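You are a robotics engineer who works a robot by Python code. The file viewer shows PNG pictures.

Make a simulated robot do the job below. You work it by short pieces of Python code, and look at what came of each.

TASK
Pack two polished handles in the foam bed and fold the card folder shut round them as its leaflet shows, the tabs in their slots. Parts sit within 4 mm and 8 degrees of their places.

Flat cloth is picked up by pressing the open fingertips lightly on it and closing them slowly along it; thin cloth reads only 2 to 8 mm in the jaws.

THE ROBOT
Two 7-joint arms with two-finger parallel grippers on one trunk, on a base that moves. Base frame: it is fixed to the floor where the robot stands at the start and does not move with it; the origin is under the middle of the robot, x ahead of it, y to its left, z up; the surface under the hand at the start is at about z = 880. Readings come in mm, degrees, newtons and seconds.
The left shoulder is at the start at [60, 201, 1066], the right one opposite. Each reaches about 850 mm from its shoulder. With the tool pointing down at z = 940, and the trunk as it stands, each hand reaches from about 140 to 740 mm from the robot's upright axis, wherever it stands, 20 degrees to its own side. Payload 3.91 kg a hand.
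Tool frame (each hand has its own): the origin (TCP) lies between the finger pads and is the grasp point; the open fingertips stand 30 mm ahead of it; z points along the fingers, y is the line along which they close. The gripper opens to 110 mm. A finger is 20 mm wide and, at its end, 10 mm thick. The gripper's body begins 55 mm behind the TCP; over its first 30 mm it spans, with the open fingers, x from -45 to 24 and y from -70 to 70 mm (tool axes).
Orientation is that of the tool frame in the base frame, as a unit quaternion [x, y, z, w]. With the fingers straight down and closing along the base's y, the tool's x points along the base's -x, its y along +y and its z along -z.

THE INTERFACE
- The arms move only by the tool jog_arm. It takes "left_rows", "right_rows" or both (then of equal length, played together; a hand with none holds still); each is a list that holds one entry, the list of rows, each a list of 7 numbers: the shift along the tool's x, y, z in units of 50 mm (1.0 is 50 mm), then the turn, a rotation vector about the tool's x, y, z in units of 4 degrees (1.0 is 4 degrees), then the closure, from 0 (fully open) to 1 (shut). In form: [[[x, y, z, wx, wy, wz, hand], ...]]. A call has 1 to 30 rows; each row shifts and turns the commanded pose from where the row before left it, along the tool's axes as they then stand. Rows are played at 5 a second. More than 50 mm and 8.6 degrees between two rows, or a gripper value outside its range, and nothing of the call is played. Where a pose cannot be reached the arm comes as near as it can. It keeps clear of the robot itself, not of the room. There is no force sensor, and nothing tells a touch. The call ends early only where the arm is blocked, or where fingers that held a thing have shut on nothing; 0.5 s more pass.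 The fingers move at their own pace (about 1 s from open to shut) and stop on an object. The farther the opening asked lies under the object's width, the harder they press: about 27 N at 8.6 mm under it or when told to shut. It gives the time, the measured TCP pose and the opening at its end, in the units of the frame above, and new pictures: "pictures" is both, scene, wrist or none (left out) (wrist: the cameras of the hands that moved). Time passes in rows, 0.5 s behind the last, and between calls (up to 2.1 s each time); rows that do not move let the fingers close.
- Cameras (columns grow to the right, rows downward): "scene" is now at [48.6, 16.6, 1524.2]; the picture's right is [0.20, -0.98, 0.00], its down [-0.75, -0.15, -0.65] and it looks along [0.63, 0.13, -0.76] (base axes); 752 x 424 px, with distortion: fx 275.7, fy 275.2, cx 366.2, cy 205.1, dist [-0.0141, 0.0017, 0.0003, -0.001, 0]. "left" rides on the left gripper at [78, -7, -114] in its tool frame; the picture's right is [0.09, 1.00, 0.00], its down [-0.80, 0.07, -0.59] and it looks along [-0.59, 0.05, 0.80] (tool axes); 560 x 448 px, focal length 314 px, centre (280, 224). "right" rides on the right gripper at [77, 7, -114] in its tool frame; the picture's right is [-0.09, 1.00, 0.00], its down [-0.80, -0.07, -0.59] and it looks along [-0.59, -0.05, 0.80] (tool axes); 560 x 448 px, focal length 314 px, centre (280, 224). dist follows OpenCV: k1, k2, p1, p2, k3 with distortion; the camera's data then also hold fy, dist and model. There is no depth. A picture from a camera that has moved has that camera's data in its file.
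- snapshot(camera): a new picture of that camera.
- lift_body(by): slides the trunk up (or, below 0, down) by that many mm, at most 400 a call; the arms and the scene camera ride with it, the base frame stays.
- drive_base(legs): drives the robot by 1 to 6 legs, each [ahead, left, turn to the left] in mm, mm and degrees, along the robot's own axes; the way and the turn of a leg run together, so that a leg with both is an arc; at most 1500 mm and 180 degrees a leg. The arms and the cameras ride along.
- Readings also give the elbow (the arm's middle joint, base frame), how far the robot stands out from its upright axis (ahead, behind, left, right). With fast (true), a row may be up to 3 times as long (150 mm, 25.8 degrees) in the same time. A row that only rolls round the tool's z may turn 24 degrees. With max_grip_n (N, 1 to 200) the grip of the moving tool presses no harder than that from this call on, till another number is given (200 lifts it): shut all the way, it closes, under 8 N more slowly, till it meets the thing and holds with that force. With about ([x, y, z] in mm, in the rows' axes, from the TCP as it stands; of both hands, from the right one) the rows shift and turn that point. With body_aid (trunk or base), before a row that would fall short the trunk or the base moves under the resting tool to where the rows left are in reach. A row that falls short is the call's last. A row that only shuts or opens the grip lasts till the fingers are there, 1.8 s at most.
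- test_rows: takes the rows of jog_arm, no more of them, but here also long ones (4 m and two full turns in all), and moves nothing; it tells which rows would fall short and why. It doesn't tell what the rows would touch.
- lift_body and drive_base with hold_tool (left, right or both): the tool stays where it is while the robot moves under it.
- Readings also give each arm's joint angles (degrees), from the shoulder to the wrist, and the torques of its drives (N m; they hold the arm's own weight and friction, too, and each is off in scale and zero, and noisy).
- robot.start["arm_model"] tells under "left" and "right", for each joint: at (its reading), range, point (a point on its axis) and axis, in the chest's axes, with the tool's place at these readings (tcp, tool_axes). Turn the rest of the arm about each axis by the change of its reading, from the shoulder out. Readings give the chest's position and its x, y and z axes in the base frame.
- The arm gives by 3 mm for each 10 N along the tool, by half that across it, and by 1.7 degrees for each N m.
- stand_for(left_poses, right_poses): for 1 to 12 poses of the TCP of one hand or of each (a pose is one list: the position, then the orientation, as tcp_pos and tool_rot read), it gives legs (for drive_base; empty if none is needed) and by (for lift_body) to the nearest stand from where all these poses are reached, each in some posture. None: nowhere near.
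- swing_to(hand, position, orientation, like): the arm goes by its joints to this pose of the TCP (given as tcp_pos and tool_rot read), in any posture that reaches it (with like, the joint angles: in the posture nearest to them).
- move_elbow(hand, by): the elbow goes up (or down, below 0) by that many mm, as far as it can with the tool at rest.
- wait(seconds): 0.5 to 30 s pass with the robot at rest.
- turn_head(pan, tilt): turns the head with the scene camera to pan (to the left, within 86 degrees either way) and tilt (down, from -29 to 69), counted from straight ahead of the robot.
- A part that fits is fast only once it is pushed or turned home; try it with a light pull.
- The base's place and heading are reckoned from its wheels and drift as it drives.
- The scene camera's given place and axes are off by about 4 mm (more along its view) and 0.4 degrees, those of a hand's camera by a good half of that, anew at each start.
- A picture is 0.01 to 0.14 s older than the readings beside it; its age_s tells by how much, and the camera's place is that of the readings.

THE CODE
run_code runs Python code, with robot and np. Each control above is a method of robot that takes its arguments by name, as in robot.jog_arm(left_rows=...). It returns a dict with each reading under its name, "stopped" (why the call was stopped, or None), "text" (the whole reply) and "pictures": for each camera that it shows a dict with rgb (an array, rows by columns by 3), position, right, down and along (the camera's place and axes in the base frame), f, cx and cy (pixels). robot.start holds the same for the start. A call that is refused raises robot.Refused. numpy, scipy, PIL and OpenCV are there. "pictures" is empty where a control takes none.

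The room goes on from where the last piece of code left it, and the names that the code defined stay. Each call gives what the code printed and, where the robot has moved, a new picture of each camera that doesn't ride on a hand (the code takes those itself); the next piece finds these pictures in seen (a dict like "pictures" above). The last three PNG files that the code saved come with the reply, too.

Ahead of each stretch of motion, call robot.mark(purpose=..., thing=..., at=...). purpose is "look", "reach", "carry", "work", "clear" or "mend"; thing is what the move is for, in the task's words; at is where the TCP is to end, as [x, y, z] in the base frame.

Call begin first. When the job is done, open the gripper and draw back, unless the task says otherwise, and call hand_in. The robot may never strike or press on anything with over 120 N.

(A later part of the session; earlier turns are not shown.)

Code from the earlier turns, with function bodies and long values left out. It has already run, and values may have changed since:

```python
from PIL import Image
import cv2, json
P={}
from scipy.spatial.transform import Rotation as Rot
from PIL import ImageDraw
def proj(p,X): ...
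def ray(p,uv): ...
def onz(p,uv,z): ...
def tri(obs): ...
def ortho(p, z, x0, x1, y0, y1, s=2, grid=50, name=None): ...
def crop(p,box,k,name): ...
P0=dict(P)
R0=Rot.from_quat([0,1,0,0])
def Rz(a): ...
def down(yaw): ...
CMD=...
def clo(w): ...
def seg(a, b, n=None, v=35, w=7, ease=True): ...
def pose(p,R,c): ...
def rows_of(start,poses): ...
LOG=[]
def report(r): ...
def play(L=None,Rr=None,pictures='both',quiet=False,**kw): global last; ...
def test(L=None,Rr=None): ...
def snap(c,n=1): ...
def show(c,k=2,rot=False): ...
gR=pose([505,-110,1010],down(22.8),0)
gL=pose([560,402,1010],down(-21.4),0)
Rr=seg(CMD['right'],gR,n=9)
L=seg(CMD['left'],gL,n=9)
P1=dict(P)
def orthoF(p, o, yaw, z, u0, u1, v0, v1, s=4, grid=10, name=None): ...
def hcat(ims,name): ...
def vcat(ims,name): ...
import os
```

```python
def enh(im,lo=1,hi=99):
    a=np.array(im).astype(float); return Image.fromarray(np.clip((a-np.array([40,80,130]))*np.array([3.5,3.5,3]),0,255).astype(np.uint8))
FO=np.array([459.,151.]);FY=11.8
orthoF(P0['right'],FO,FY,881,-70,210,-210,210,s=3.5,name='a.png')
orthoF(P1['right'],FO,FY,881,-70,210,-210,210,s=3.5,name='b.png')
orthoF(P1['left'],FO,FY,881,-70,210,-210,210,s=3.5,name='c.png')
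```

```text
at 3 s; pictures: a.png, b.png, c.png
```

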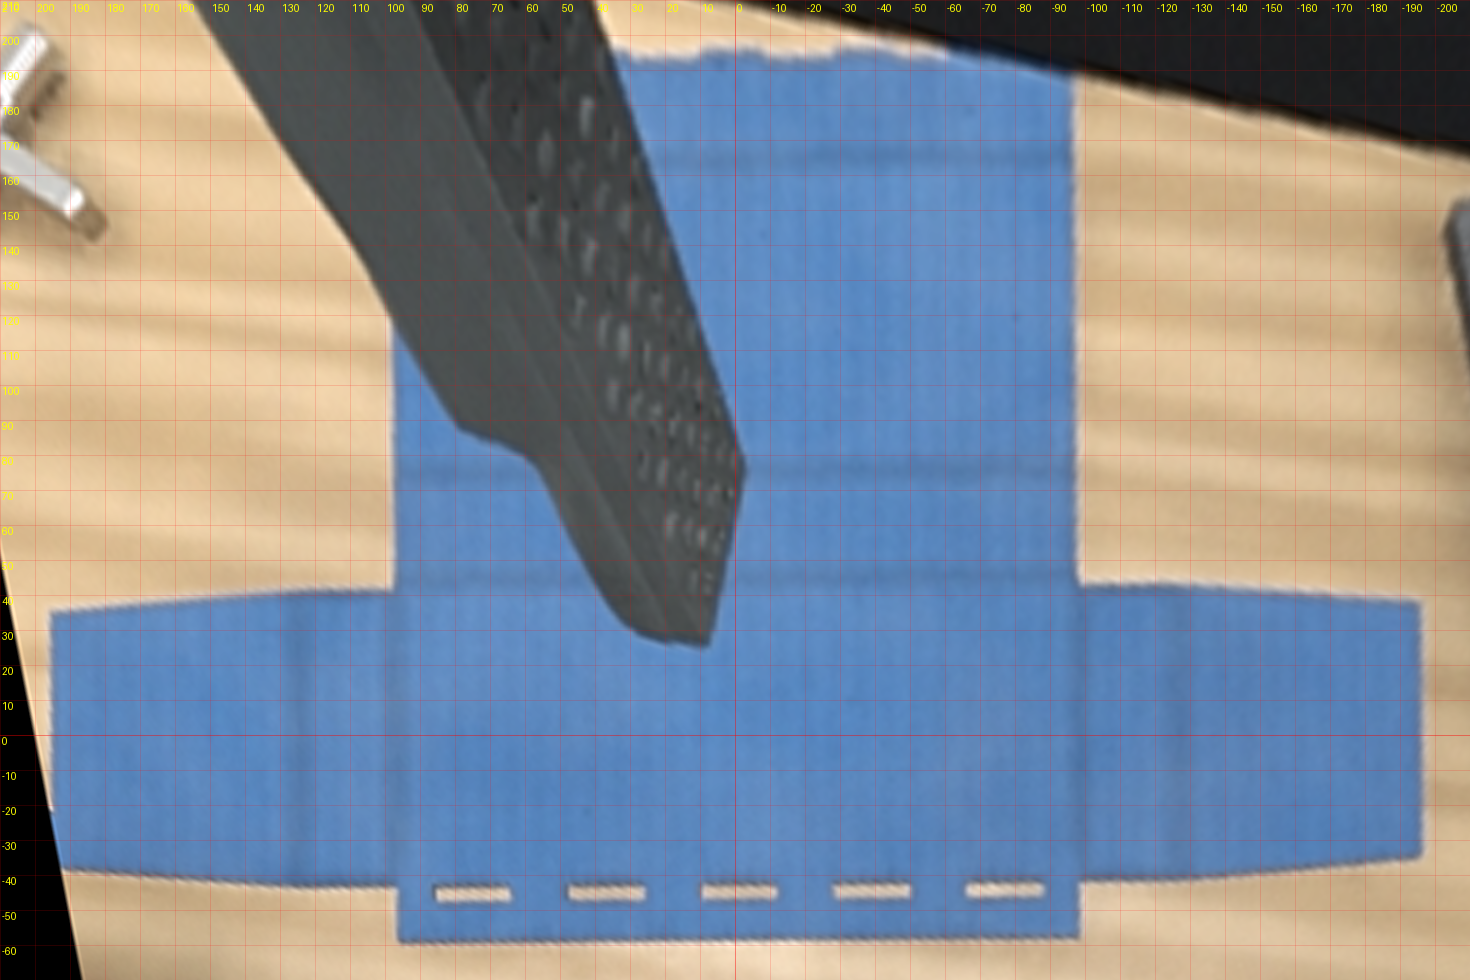

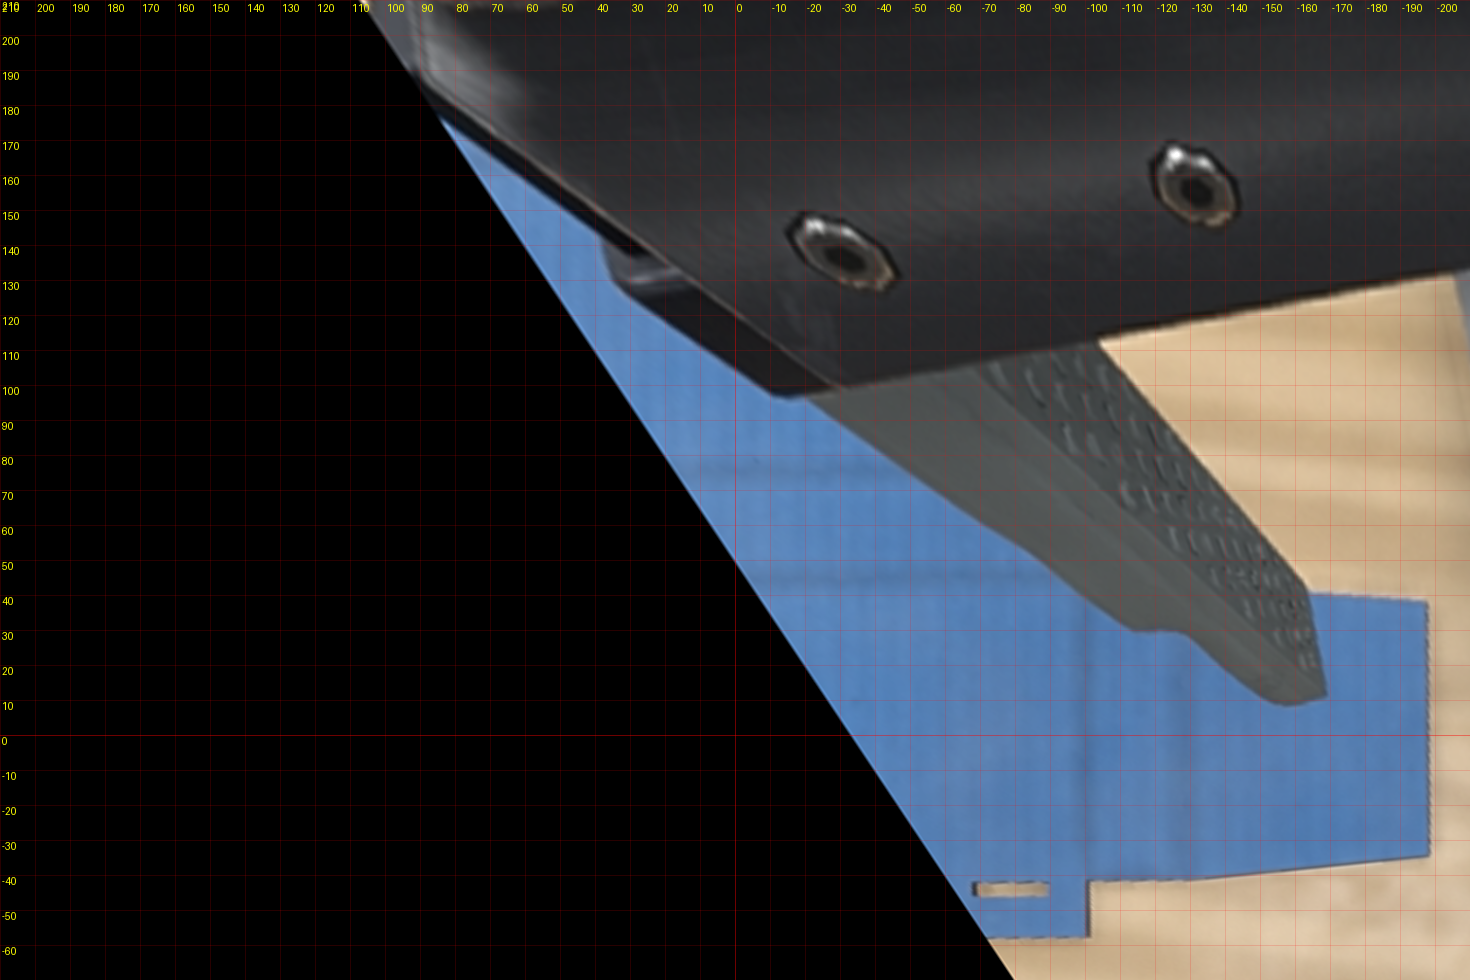

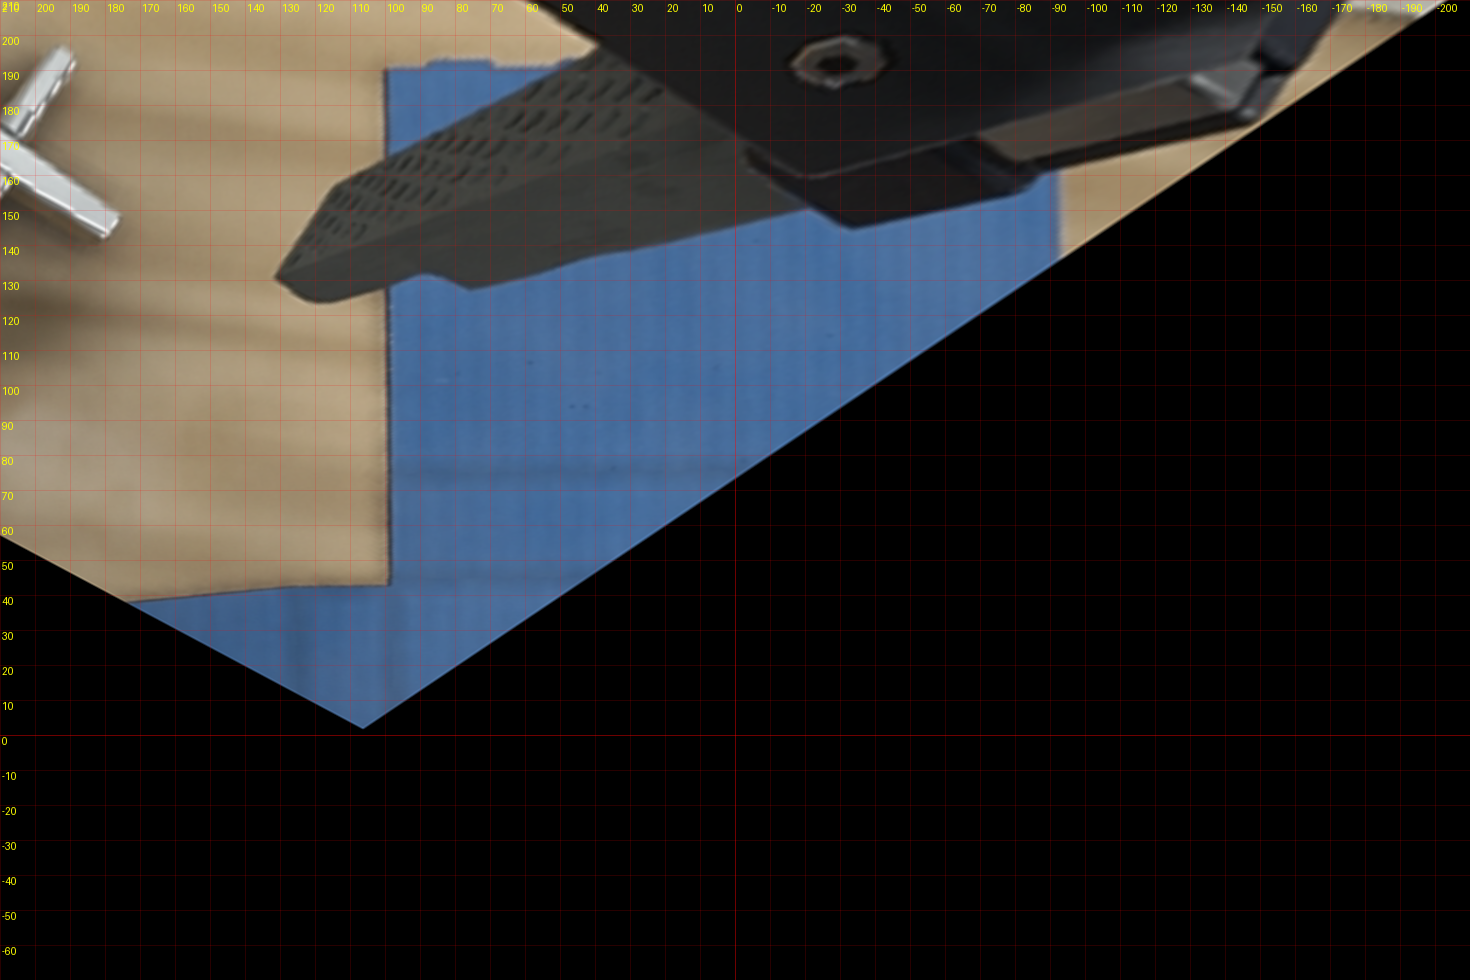

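```python
from scipy.optimize import least_squares
from scipy.ndimage import map_coordinates
def adj(p,d):
    # d: 3 shifts (cam axes), 3 rot (deg, cam axes)
    M=np.array([p['right'],p['down'],p['along']]).T
    q=dict(p); q['position']=p['position']+M@d[:3]; M2=M@Rot.from_rotvec(np.radians(d[3:6])).as_matrix()
    q['right'],q['down'],q['along']=M2.T; return q
def outline(g):
    W,F,S,T,E,Lf=g  # half width, front lip, side half, tip half, tip v, far u
    return [((-F,W),(-F,-W)),((-F,-W),(-S,-W)),((-S,-W),(-S,-W-28)),((-S,-W-28),(-T,-E)),((-T,-E),(T,-E)),((T,-E),(S,-W-28)),((S,-W-28),(S,-W)),((S,-W),(Lf,-W)),
            ((Lf,-W),(Lf,-87)),((Lf,-64),(Lf,-50)),((Lf,-26),(Lf,-12)),((Lf,12),(Lf,26)),((Lf,50),(Lf,64)),((Lf,87),(Lf,W)),
            ((Lf,W),(S,W)),((S,W),(S,W+28)),((S,W+28),(T,E)),((T,E),(-T,E)),((-T,E),(-S,W+28)),((-S,W+28),(-S,W)),((-S,W),(-F,W))]
def f2w(f,uv,z):
    c,s=np.cos(np.radians(f[2])),np.sin(np.radians(f[2])); uv=np.asarray(uv,float)
    return np.stack([f[0]+c*uv[...,0]-s*uv[...,1],f[1]+s*uv[...,0]+c*uv[...,1],z+0*uv[...,0]],-1)
def edgeobs(p,f,g,z,rng=6):
    im=p['rgb'].astype(float); out=[]
    for k,(a,b) in enumerate(outline(g)):
        a=np.array(a);b=np.array(b);Ln=np.linalg.norm(b-a);t=(b-a)/Ln;nrm=np.array([t[1],-t[0]])
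        for s in np.arange(5,Ln-4.9,4):
            ds=np.arange(-rng,rng+.01,.1); uv=proj(p,f2w(f,a+t*s+ds[:,None]*nrm,z))
            if uv.min()<2 or uv[:,0].max()>im.shape[1]-3 or uv[:,1].max()>im.shape[0]-3: continue
            c=np.stack([map_coordinates(im[...,i],[uv[:,1],uv[:,0]],order=1) for i in range(3)],-1)
            if not(c[0,2]-c[0,0]>45 and c[-1,0]-c[-1,2]>25 and c[-1,0]>c[0,0]+40): continue
            th=(c[:10,0].mean()+c[-10:,0].mean())/2; i=np.argmax(c[:,0]>th)
            out.append((k,uv[i]))
    return out
f0=np.array([459,151,12.2]);g0=np.array([97.5,58,42.5,36.5,195.5,193])
views=[('left',P0['left']),('left',P1['left']),('right',P0['right']),('right',P1['right']),('scene',P1['scene'])]
OBS=[edgeobs(p,f0+(np.array([10,-2,0]) if c=='scene' else 0),g0,881,rng=8 if c=='scene' else 6) for c,p in views]; print([len(o) for o in OBS])
ci={'left':0,'right':1,'scene':2}
def res(x):
    f=x[:3];z=x[3];g=x[4:10];cam=x[10:28].reshape(3,6);per=x[28:].reshape(-1,6);ol=outline(g);r=[]
    for j,((c,p),ob) in enumerate(zip(views,OBS)):
        q=adj(p,cam[ci[c]]+per[j])
        ks=np.array([o[0] for o in ob]);uv=np.array([o[1] for o in ob]);E=np.array(ol)[ks]
        A=f2w(f,E[:,0],z);B=f2w(f,E[:,1],z);t=B-A;n=np.stack([t[:,1],-t[:,0],0*t[:,0]],-1)
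        top=(((q['position']-A)*n).sum(1)<0)*1.8;A[:,2]+=top;B[:,2]+=top
        a=proj(q,A);b=proj(q,B);d=b-a;d/=np.linalg.norm(d,axis=1)[:,None]
        r+=list(((uv-a)[:,0]*d[:,1]-(uv-a)[:,1]*d[:,0])/0.5)
    r+=list((cam/np.array([[1.5]*3+[.15]*3]*2+[[3,3,5,.3,.3,.3]])).ravel())+list((per/np.array([.5]*3+[.1]*3)).ravel())
    return np.array(r)
x0=np.r_[f0,880,g0,np.zeros(18+6*len(views))]
s=least_squares(res,x0,loss='soft_l1');cov=np.linalg.inv(s.jac.T@s.jac)
np.set_printoptions(suppress=True,precision=2,linewidth=150)
print(s.x[:10],np.sqrt(np.diag(cov))[:10]);print(s.x[10:].reshape(-1,6));print(np.std(s.fun))
for h in ['left','right']:
    Rt=Rot.from_quat(last[h+'_tool_rot']);pt=np.array(last[h+'_tcp_pos'])
    print(h,Rt.inv().apply(P1[h]['position']-pt),(proj(P1[h],pt+Rt.apply([[10,55,30],[-10,55,30],[10,-55,30],[-10,-55,30]]))+.5)*2)
hcat([crop(P1['right'],(110,140,200,230),8,'t.png'),crop(P1['right'],(375,140,465,230),8,'t.png')],'c.png');os.remove('t.png')
```

```text
[161, 44, 208, 50, 215]
[460.62 148.51  12.35 876.82  97.52  58.5   42.41  36.37 195.8  193.05] [1.22 1.08 0.12 1.87 0.32 0.2  0.16 0.16 0.63 0.78]
[[-0.05  1.51 -0.93 -0.02  0.01  0.01]
 [-0.74 -0.12  2.33  0.01 -0.05 -0.02]
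 [-1.12  3.13 -2.89 -0.3  -0.06  0.13]
 [-0.03  0.22  0.12 -0.05 -0.    0.01]
 [ 0.02 -0.08 -0.23  0.04  0.01 -0.01]
 [-0.25  0.14 -0.07 -0.04 -0.03 -0.1 ]
 [ 0.15 -0.16  0.24  0.05  0.    0.08]
 [-0.03  0.06 -0.03 -0.02 -0.01  0.01]]
0.2381944073563103
left [  79.27   -5.91 -109.68] [[780.91 355.55]
 [758.91 421.99]
 [332.17 319.65]
 [342.08 391.02]]
right [  77.62    6.91 -111.95] [[783.51 308.07]
 [773.98 379.8 ]
 [337.26 343.78]
 [359.4  410.63]]
at 3 s; pictures: c.png
```

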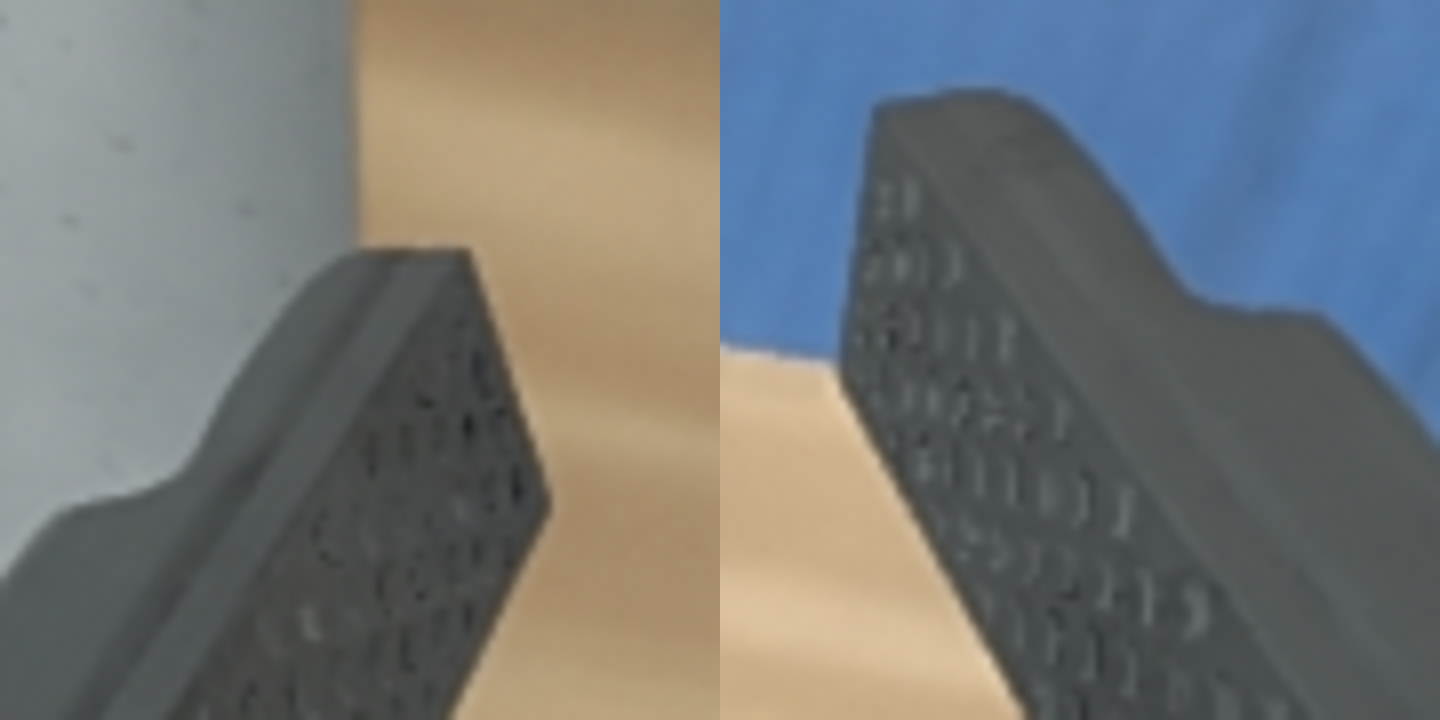

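```python
for h in ['left','right']:
    for nm,p,(pt,Rt) in [('start',P0[h],(np.array(robot.start[h+'_tcp_pos']),Rot.from_quat(robot.start[h+'_tool_rot']))),('cmd',P1[h],CMD[h][:2]),('cmd/jog',last['pictures'][h],CMD[h][:2])]:
        print(h,nm,Rt.inv().apply(p['position']-pt),(Rt.inv().apply(p['along'])*100),(Rt.inv().apply(p['right'])*100))
r=robot.snapshot(camera='left');print(r['text']);print(last['text'])
hcat([crop(P1['left'],(110,140,200,230),8,'t.png'),crop(P1['left'],(370,140,460,230),8,'t.png')],'c.png');os.remove('t.png')
```

```text
left start [  79.21   -4.76 -111.74] [-59.21   5.3   80.41] [ 9.04 99.59  0.1 ]
left cmd [  78.59   -5.02 -112.  ] [-59.12   4.89  80.51] [ 8.89 99.6   0.48]
left cmd/jog [  78.59   -5.02 -112.  ] [-59.12   4.89  80.51] [ 8.89 99.6   0.48]
right start [  77.28    8.13 -113.52] [-59.07  -5.11  80.53] [-8.98 99.59 -0.27]
right cmd [  76.47    6.98 -111.7 ] [-59.27  -5.27  80.37] [-8.99 99.6  -0.09]
right cmd/jog [  76.47    6.98 -111.7 ] [-59.27  -5.27  80.37] [-8.99 99.6  -0.09]
taken
time: 3.0
left_tcp_pos: [560.7, 402.3, 1012.2]
left_tool_rot: [0.185, 0.983, -0.002, -0.001]
left_width: 110.3
left_joint angles: [15.4, 38.2, -0.1, 61.9, -19.8, 75.2, -32.5]
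left_joint torques: [-5.26, -16.45, 1.98, -5.91, -0.1, 0.11, -0.02]
left_elbow: [261.3, 345.8, 1296.9]
right_tcp_pos: [505.9, -109.8, 1009.6]
right_tool_rot: [-0.196, 0.981, 0.0, -0.001]
right_width: 110.0
right_joint angles: [-16.0, 36.1, 1.7, 85.7, -22.0, 65.9, 5.1]
right_joint torques: [-4.28, -18.88, 3.09, -7.38, 0.16, 0.03, -0.03]
right_elbow: [252.2, -243.6, 1340.0]
left joints allow a turn about the tool's z of: [150.0, -240.0]
right joints allow a turn about the tool's z of: [220.0, -200.0]
trunk travel left (down, up): [-510.0, 80.0]
robot x, y, heading: [-4.6, -0.8, -0.0]
stands out: [608.0, 287.0, 472.0, 311.0]
chest position: [2.7, 0.5, 1066.7]
chest axes: [[1.0, 0.0, -0.0023], [0.0, 1.0, -0.0006], [0.0023, 0.0006, 1.0]]
head pan, tilt: [11.4, 49.7]
at 3 s; pictures: c.png
```

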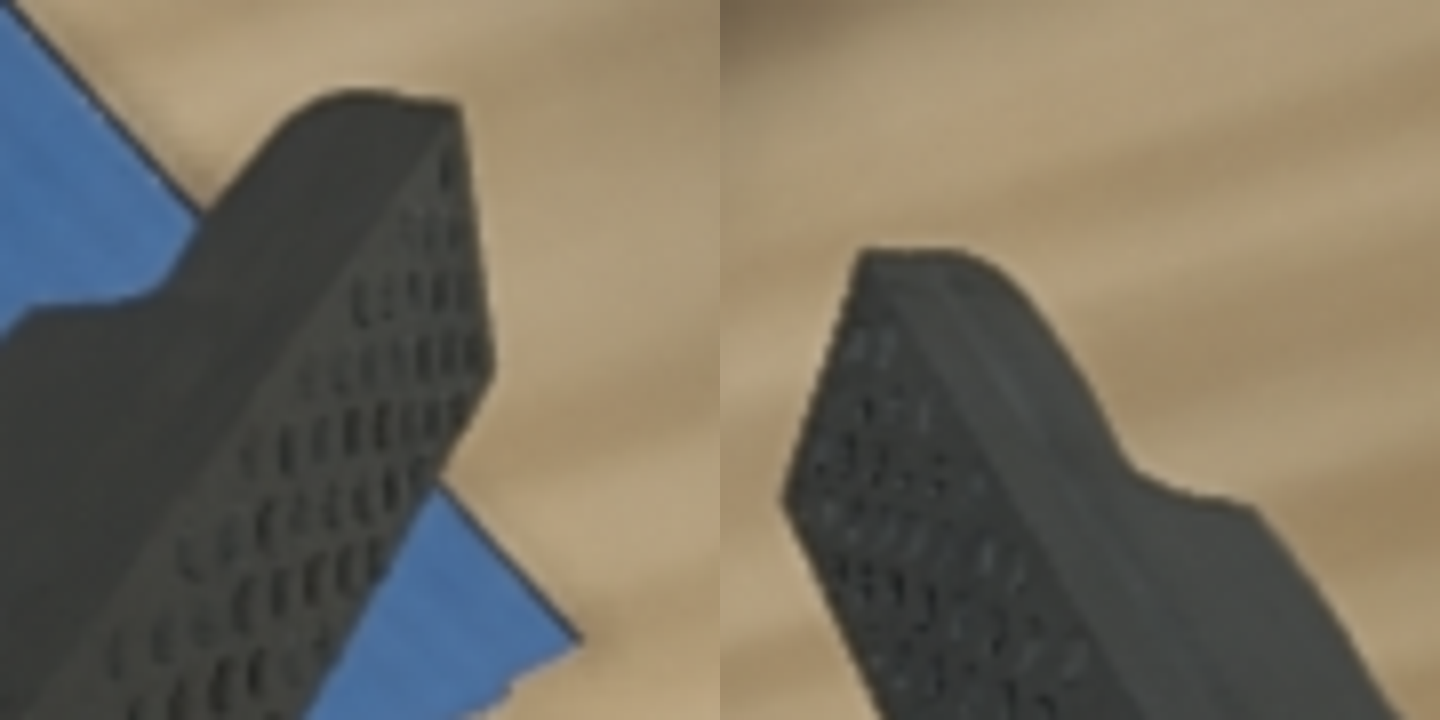

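```python
def mk(pos,right,along):
    a=np.array(along,float);a/=np.linalg.norm(a);r=np.array(right,float);r-=a*(r@a);r/=np.linalg.norm(r)
    return dict(position=np.array(pos,float),right=r,along=a,down=np.cross(a,r),f=314.5,cx=280.,cy=224.)
MN={'left':mk([78,-7,-114],[.09,.996,0.001],[-.592,.052,.8045]),'right':mk([77,7,-114],[-.09,.996,-.001],[-.592,-.052,.8045])}
def half(p):
    q=dict(p);q['cx']=p['cx']-.5;q['cy']=p['cy']-.5;return q
FC={'right':np.array([[394.0,152.4],[389.5,185.75],[168.1,170.6],[178.4,202.4]]),
    'left':np.array([[370+141/8-.5,140+249/8-.5],[370+62/8-.5,140+501/8-.5],[110+460/8-.5,140+102/8-.5],[110+496/8-.5,140+372/8-.5]])}
views=[(c,half(p)) for c,p in [('left',P0['left']),('left',P1['left']),('right',P0['right']),('right',P1['right']),('scene',P1['scene'])]]
def res2(x):
    r=res(x[:-1]);n=6*len(views);r[-n:]*=np.tile([.6]*3+[.8]*3,len(views));r=list(r);cam=x[10:28].reshape(3,6);w=x[-1]
    for h in ['left','right']:
        r+=list((proj(adj(half(MN[h]),cam[ci[h]]),np.array([[w,55.1,30],[-w,55.1,30],[w,-55.1,30],[-w,-55.1,30]]))-FC[h]).ravel()/1.0)
    return np.array(r)
s=least_squares(res2,np.r_[x0,10],loss='soft_l1');cov=np.linalg.inv(s.jac.T@s.jac)
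print(s.x[:10],np.sqrt(np.diag(cov))[:10],s.x[-1]);print(s.x[10:-1].reshape(-1,6));print(s.fun[-16:])
CAL={c:s.x[10:28].reshape(3,6)[i] for c,i in ci.items()}
def C(c,p=None): return adj(half(p or P[c]),CAL[c])
F=s.x[:3].copy();ZT=s.x[3];G=s.x[4:10].copy()
hcat([orthoF(C('right'),(573,-94),23.5,ZT+z,-110,110,-60,60,s=5) for z in (10,14)],'a.png')
hcat([orthoF(q,(578,392),-23.4,ZT+14,-50,50,-50,50,s=5) for q in (C('left',P0['left']),C('left'),C('right',P0['right']))],'b.png')
```

```text
[461.08 149.62  12.37 875.53  97.68  58.64  42.5   36.45 196.09 193.54] [0.68 0.58 0.1  1.02 0.21 0.15 0.12 0.13 0.42 0.6 ] 9.355668781469713
[[ 1.11  0.68 -0.09 -0.01  0.02  0.01]
 [-0.74 -0.55  3.3   0.05 -0.03 -0.02]
 [-1.78  3.55 -2.66 -0.17 -0.16  0.12]
 [-0.26  0.32  0.2  -0.05 -0.03  0.01]
 [ 0.1  -0.08 -0.37  0.04  0.02 -0.01]
 [-0.29  0.1  -0.23 -0.01 -0.02 -0.1 ]
 [ 0.19 -0.09  0.54  0.04  0.    0.09]
 [-0.12  0.18 -0.07 -0.03 -0.02  0.02]]
[ 0.15  0.22 -0.05 -0.28  0.19  0.22  0.02 -0.21 -0.13 -0.54 -0.21  0.3   0.02  0.07  0.26  0.03]
at 3 s; pictures: a.png, b.png
```

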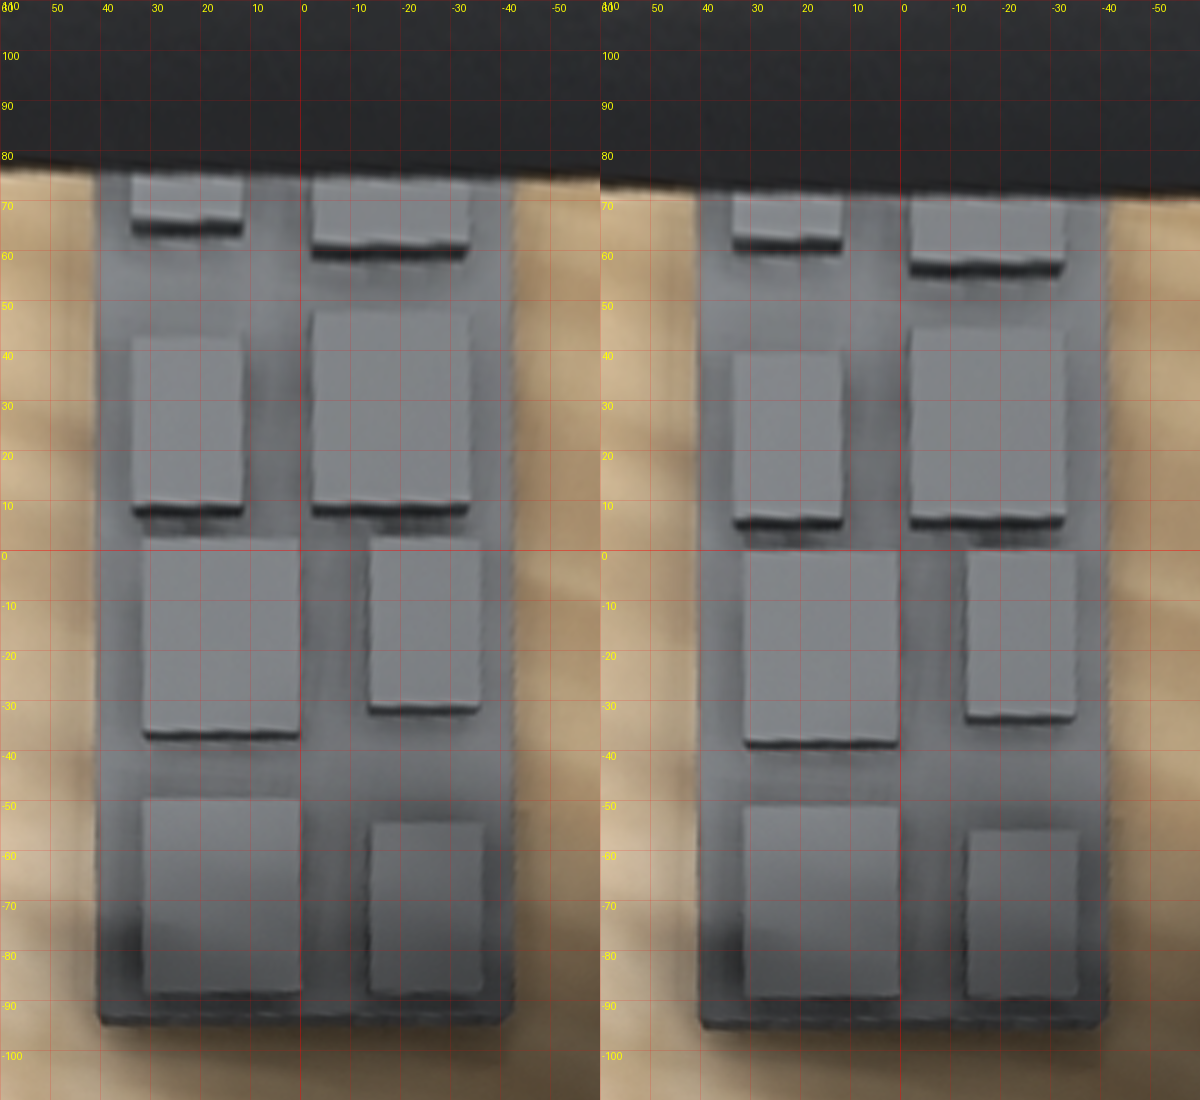

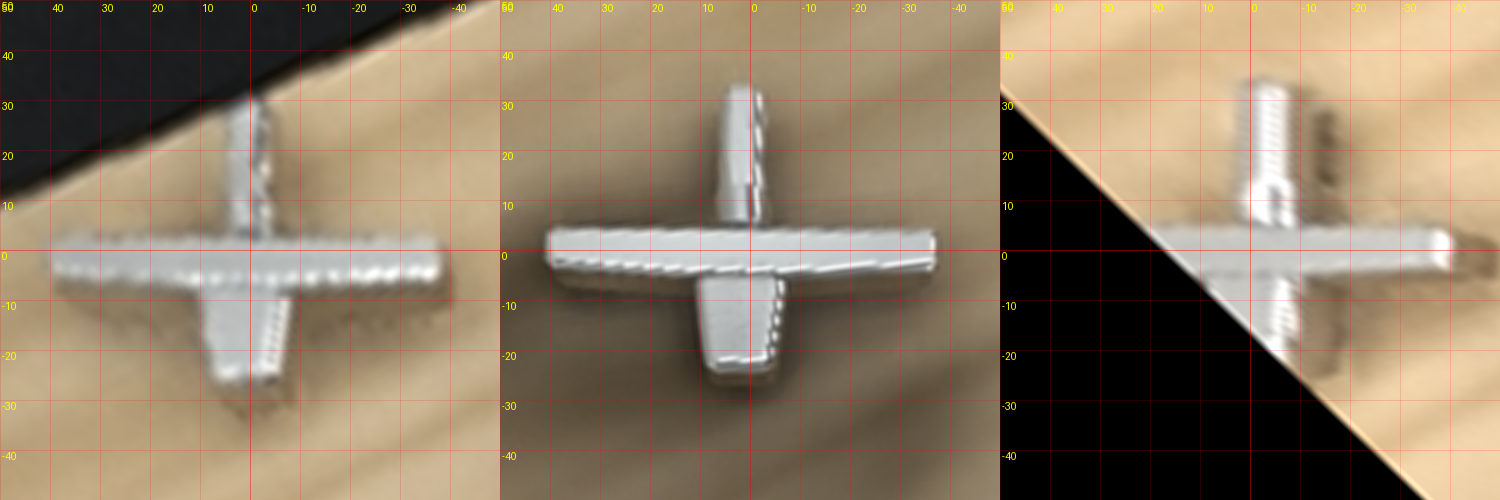

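```python
def path(start,wps,v=35,w=7,n=None,rad=0.0):
    # smooth path through waypoints (corner cut by rad mm), eased at both ends
    pts=[start]+list(wps);dense=[]
    for a,b in zip(pts[:-1],pts[1:]):
        d=np.linalg.norm(b[0]-a[0]);ang=np.degrees((a[1].inv()*b[1]).magnitude())
        m=max(2,int(np.ceil(max(d,ang*v/w)))); dense+=seg(a,b,n=m,ease=False)
    dense=[start]+dense;N=len(dense)-1
    Pn=np.array([q[0] for q in dense])
    if rad>0:
        k=int(min(rad,N//2));ext=np.vstack([2*Pn[0]-Pn[k:0:-1],Pn,2*Pn[-1]-Pn[-2:-k-2:-1]])
        Pn=np.stack([np.convolve(ext[:,i],np.ones(2*k+1)/(2*k+1),'valid') for i in range(3)],1)
    if n is None:n=max(1,int(np.ceil(N/v*1.22)))
    out=[]
    for i in range(1,n+1):
        t=i/n;t=0.55*t+0.45*(3*t*t-2*t**3);x=min(t*N,N);j=min(int(x),N-1);f=x-j
        out.append([Pn[j]*(1-f)+Pn[j+1]*f,dense[j][1]*Rot.from_rotvec((dense[j][1].inv()*dense[j+1][1]).as_rotvec()*f),float(np.clip(dense[j][2]*(1-f)+dense[j+1][2]*f,0,1))])
    return out
def grip(ps,c): return ps+[[ps[-1][0],ps[-1][1],c]]
g=pose([576.3,-93.3,909.5],down(23.5),clo(102))
Rr=path(CMD['right'],[pose([574,-94,945],down(23.5),clo(102)),g],v=28,rad=20)
robot.mark(purpose='reach',thing='foam bed',at=g[0].tolist())
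r=play(None,Rr,pictures=None,max_grip_n=10)
r=play(None,[[g[0],g[1],1.0]])
show('right')
```

```text
left pos [560.7, 402.6, 1012.2] err [0.7 0.6 2.2] rerr [-0.2  0.2  0.1] w 110.3 q [15.4, 38.1, -0.1, 62.0, -19.8, 75.2, -32.5]
right pos [575.2, -91.5, 910.7] err [-1.1  1.8  1.2] rerr [0.  0.  0.2] w 101.0 q [-12.8, 54.5, 0.5, 72.0, -23.1, 60.3, 2.2]
t 5.0 stopped None chest [3.0, 0.6, 1066.7]
left pos [560.8, 402.6, 1012.1] err [0.8 0.6 2.1] rerr [-0.2  0.2  0.1] w 110.3 q [15.4, 38.2, -0.1, 62.0, -19.8, 75.2, -32.5]
right pos [575.0, -91.7, 911.2] err [-1.3  1.6  1.7] rerr [-0.1 -0.   0.2] w 82.2 q [-12.9, 54.4, 0.4, 72.1, -23.2, 60.2, 2.3]
t 7.2 stopped None chest [3.0, 0.6, 1066.7]
at 7 s; pictures: scene, right.png
```

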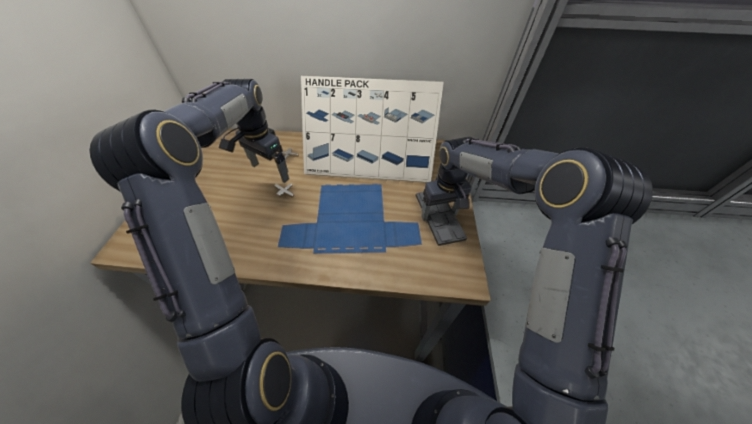

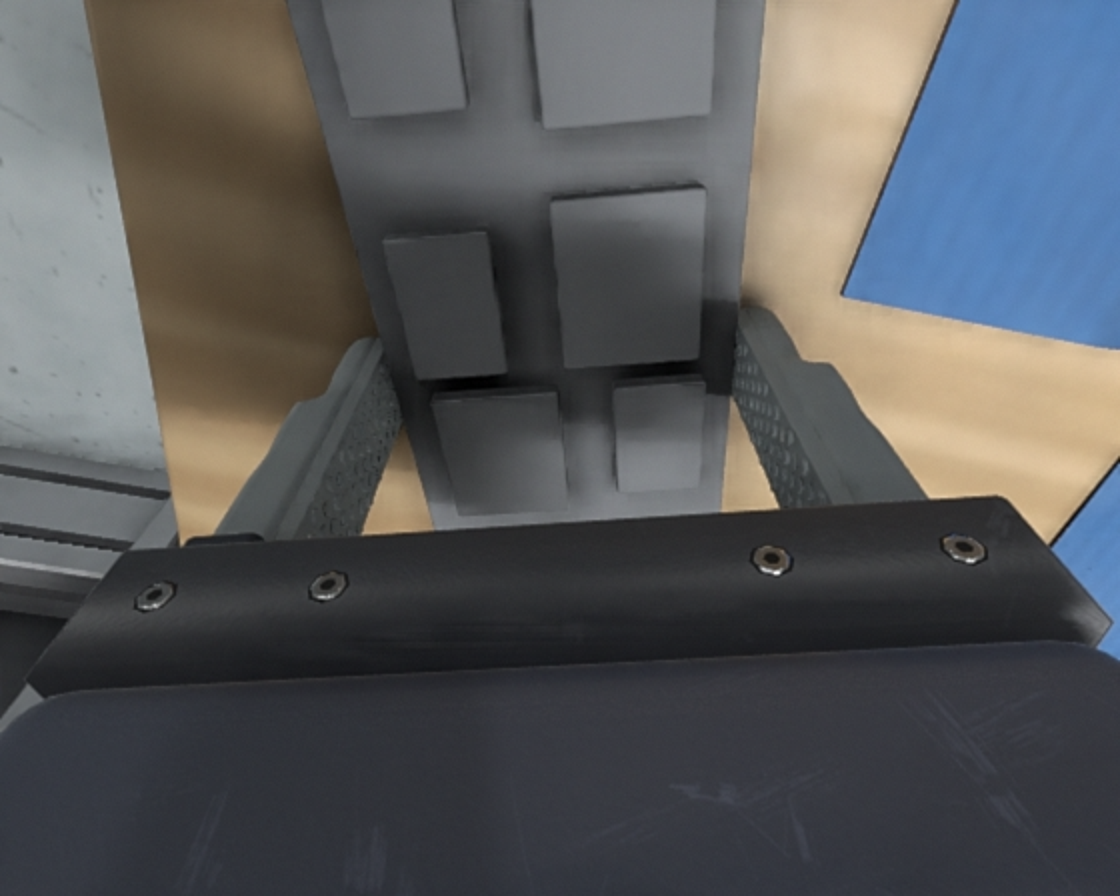

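```python
P2=dict(P)
def FW(u,v,z): return f2w(F,[u,v],z)
g=pose(FW(0.8,0,923),down(F[2]+90),1)
c0=CMD['right']
Rr=path(c0,[pose(c0[0]+[-4,0,30],c0[1],1),pose(FW(0.8,-10,945),g[1],1),g],v=32,w=8,rad=20)
test(None,Rr)
robot.mark(purpose='carry',thing='foam bed',at=FW(0.8,0,911.5).tolist())
r=play(None,Rr)
snap('right',3);P3=dict(P)
show('right')
hcat([orthoF(C('right'),F,F[2],z,-70,90,-120,60,s=4,grid=10) for z in (ZT+1.8,ZT+10+13.5)],'a.png')
```

```text
every row is in reach
left pos [561.0, 402.6, 1011.9] err [1.  0.6 1.9] rerr [-0.3  0.2  0.1] w 110.3 q [15.4, 38.2, -0.1, 61.9, -19.8, 75.2, -32.4]
right pos [460.4, 151.1, 923.9] err [-1.5  1.3  0.9] rerr [-0. -0. -0.] w 82.2 q [-31.4, 64.7, 18.2, 69.6, -34.7, 65.9, -41.1]
t 11.2 stopped None chest [2.8, 1.0, 1066.5]
at 11 s; pictures: scene, right.png, a.png
```

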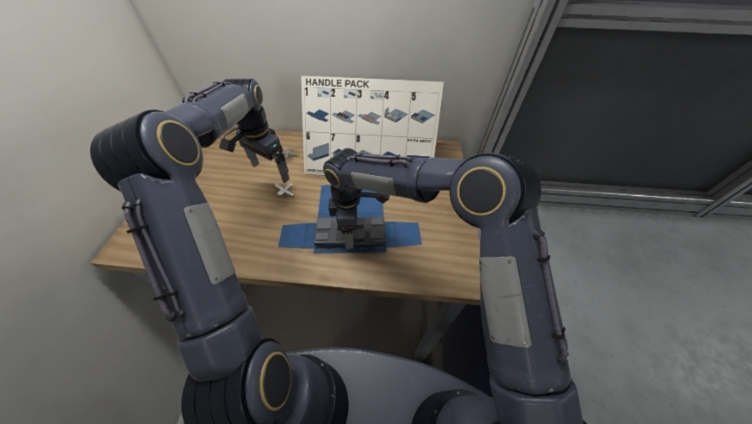

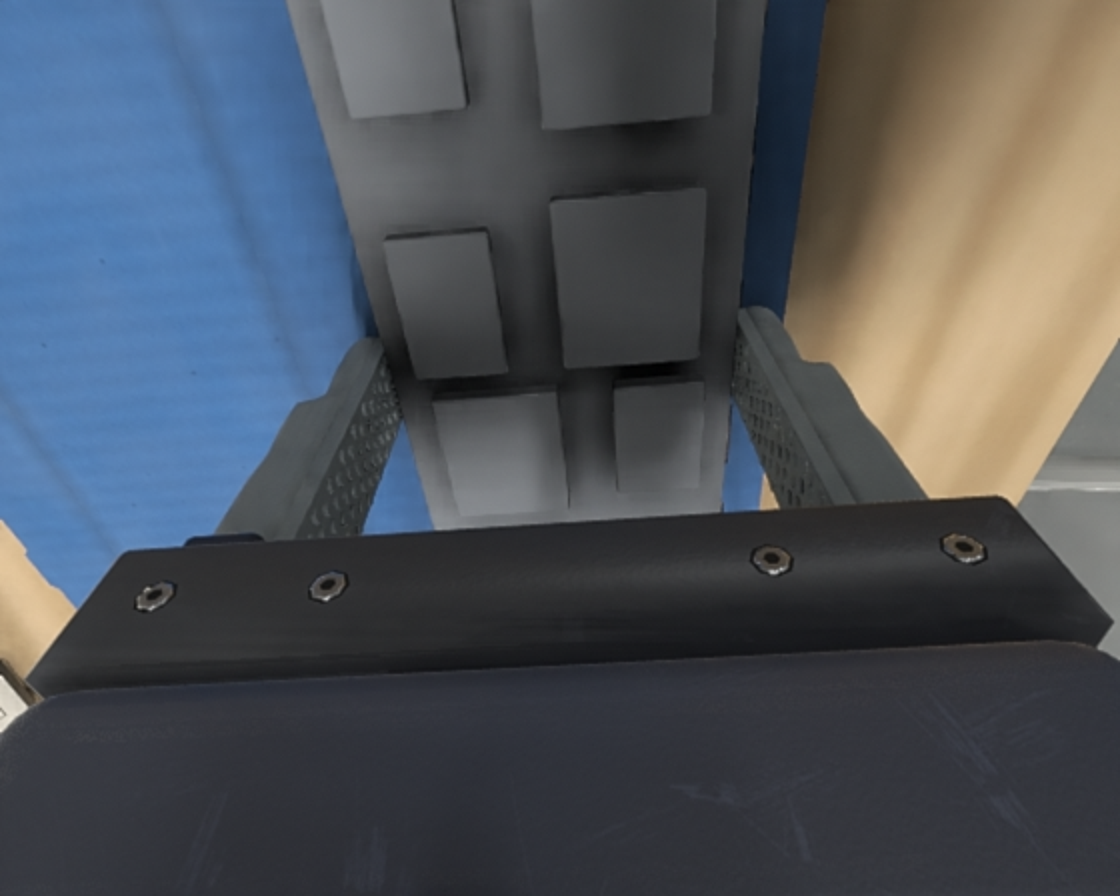

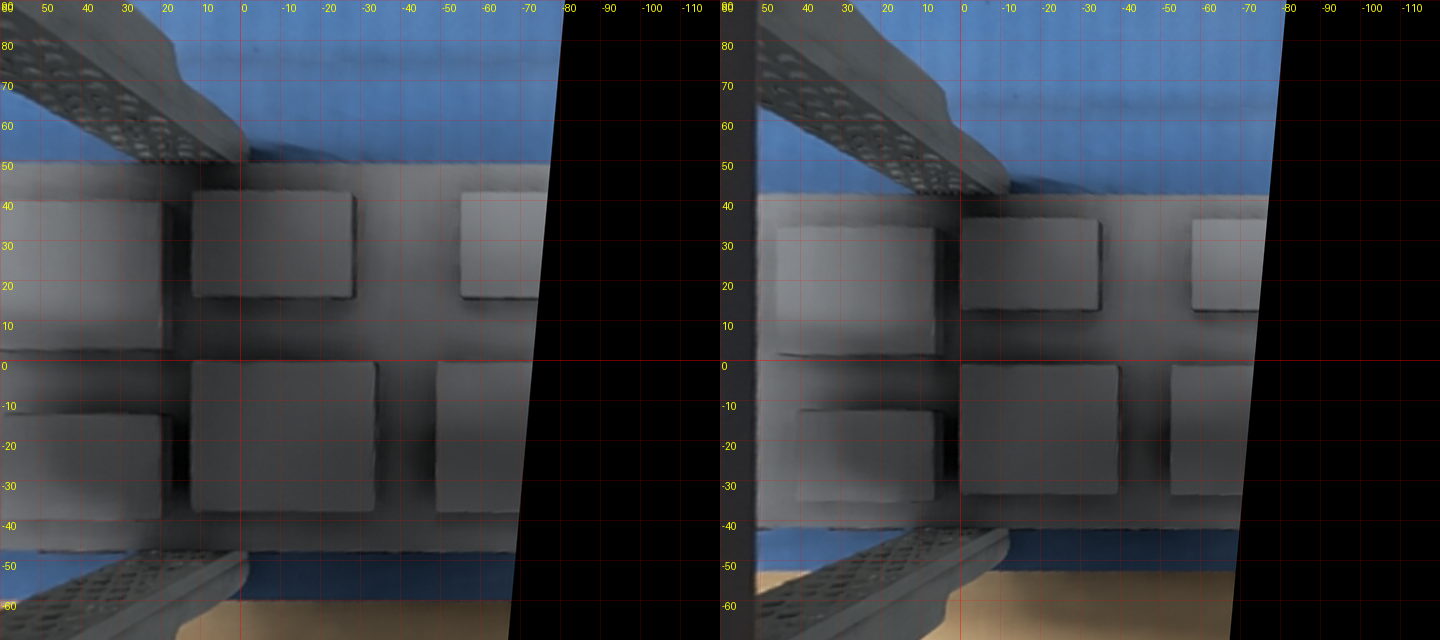

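```python
snap('scene',6)
vcat([orthoF(C('scene'),F,F[2],z,-70,50,-130,130,s=5,grid=10) for z in (ZT+1.8,ZT+10+13.5)],'a.png')
orthoF(C('right',P2['right']),F,F[2],ZT+1.8,-20,180,-220,-40,s=5,name='b.png')
for q,r_ in ((P2,LOG[-2]),(P3,LOG[-1])):
    print(Rot.from_quat(r_['right_tool_rot']).inv().apply(q['right']['position']-r_['right_tcp_pos']))
```

```text
[  79.19    8.02 -113.18]
[  78.44    7.33 -112.8 ]
at 11 s; pictures: a.png, b.png
```

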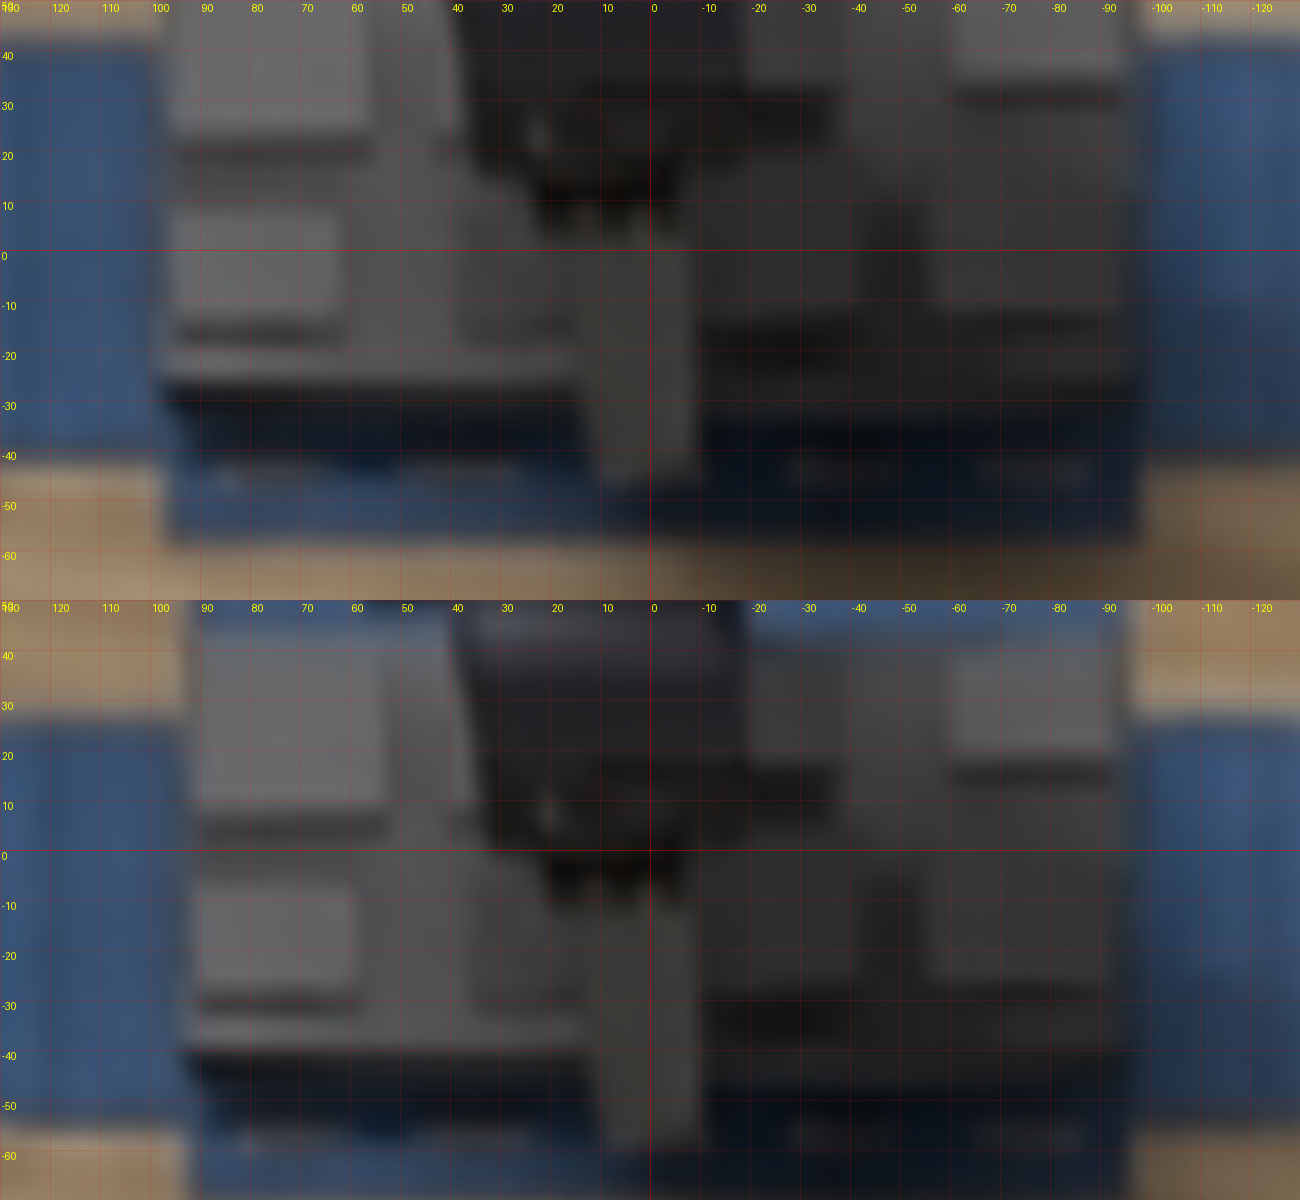

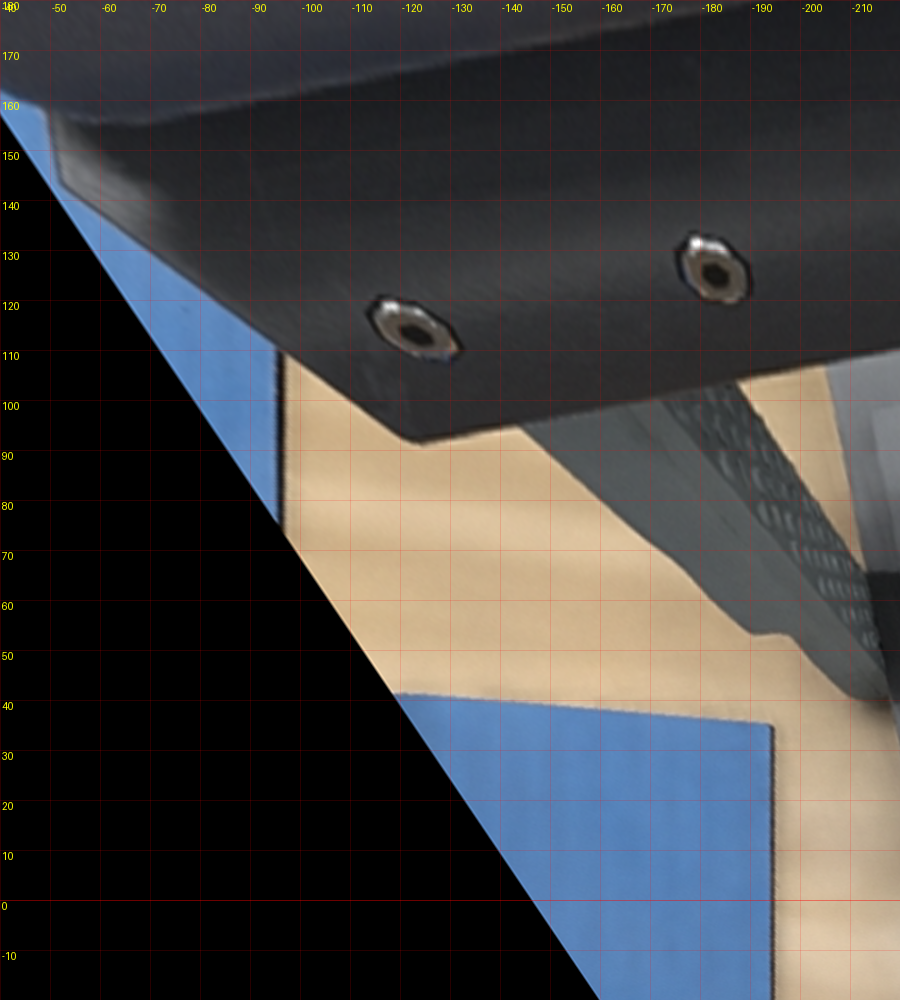

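```python
g=pose(FW(0.8,0.6,910.6),down(F[2]+90),1)
r=play(None,seg(CMD['right'],g,n=3)+[g,[g[0],g[1],clo(98)]],pictures=None)
hc=f2w([578,392,-23.4],[1.3,1.9],0)
gL=pose([hc[0],hc[1],935],down(-23.4),clo(92))
robot.mark(purpose='reach',thing='polished handle',at=[float(hc[0]),float(hc[1]),912])
Rr=path(CMD['right'],[pose(FW(0.8,0,950),g[1],clo(98)),pose(FW(0,-205,1010),g[1],clo(98))],n=10,rad=20)
L=path(CMD['left'],[gL],n=10)
r=play(L,Rr)
for c in ['left','right']: snap(c,3)
P4=dict(P)
orthoF(C('right'),F,F[2],ZT+1.5,-70,90,-210,60,s=5,name='a.png')
hcat([orthoF(C('left'),hc,-23.4,ZT+z,-40,40,-50,50,s=7) for z in (0,11)],'b.png');show('left')
```

```text
left pos [561.1, 402.7, 1011.8] err [1.1 0.7 1.8] rerr [-0.3  0.2  0.1] w 110.3 q [15.4, 38.3, -0.1, 61.9, -19.8, 75.2, -32.5]
right pos [461.8, 150.1, 912.4] err [ 0.1 -0.3  1.8] rerr [-0. -0. -0.] w 98.5 q [-31.3, 65.7, 17.8, 69.8, -35.0, 64.6, -40.9]
t 12.6 stopped None chest [2.7, 1.0, 1066.4]
left pos [578.0, 394.7, 933.8] err [-1.9  1.5 -1.2] rerr [ 0.1 -0.2  0.1] w 92.9 q [16.3, 45.5, -0.5, 63.2, -20.7, 66.3, -32.3]
right pos [506.5, -52.3, 1010.2] err [ 1.5 -1.7  0.2] rerr [ 0.1  0.1 -0. ] w 98.4 q [-10.4, 41.8, 20.3, 82.1, -33.1, 71.2, -60.7]
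t 15.2 stopped None chest [3.3, 2.0, 1065.0]
at 15 s; pictures: scene, a.png, b.png, left.png
```

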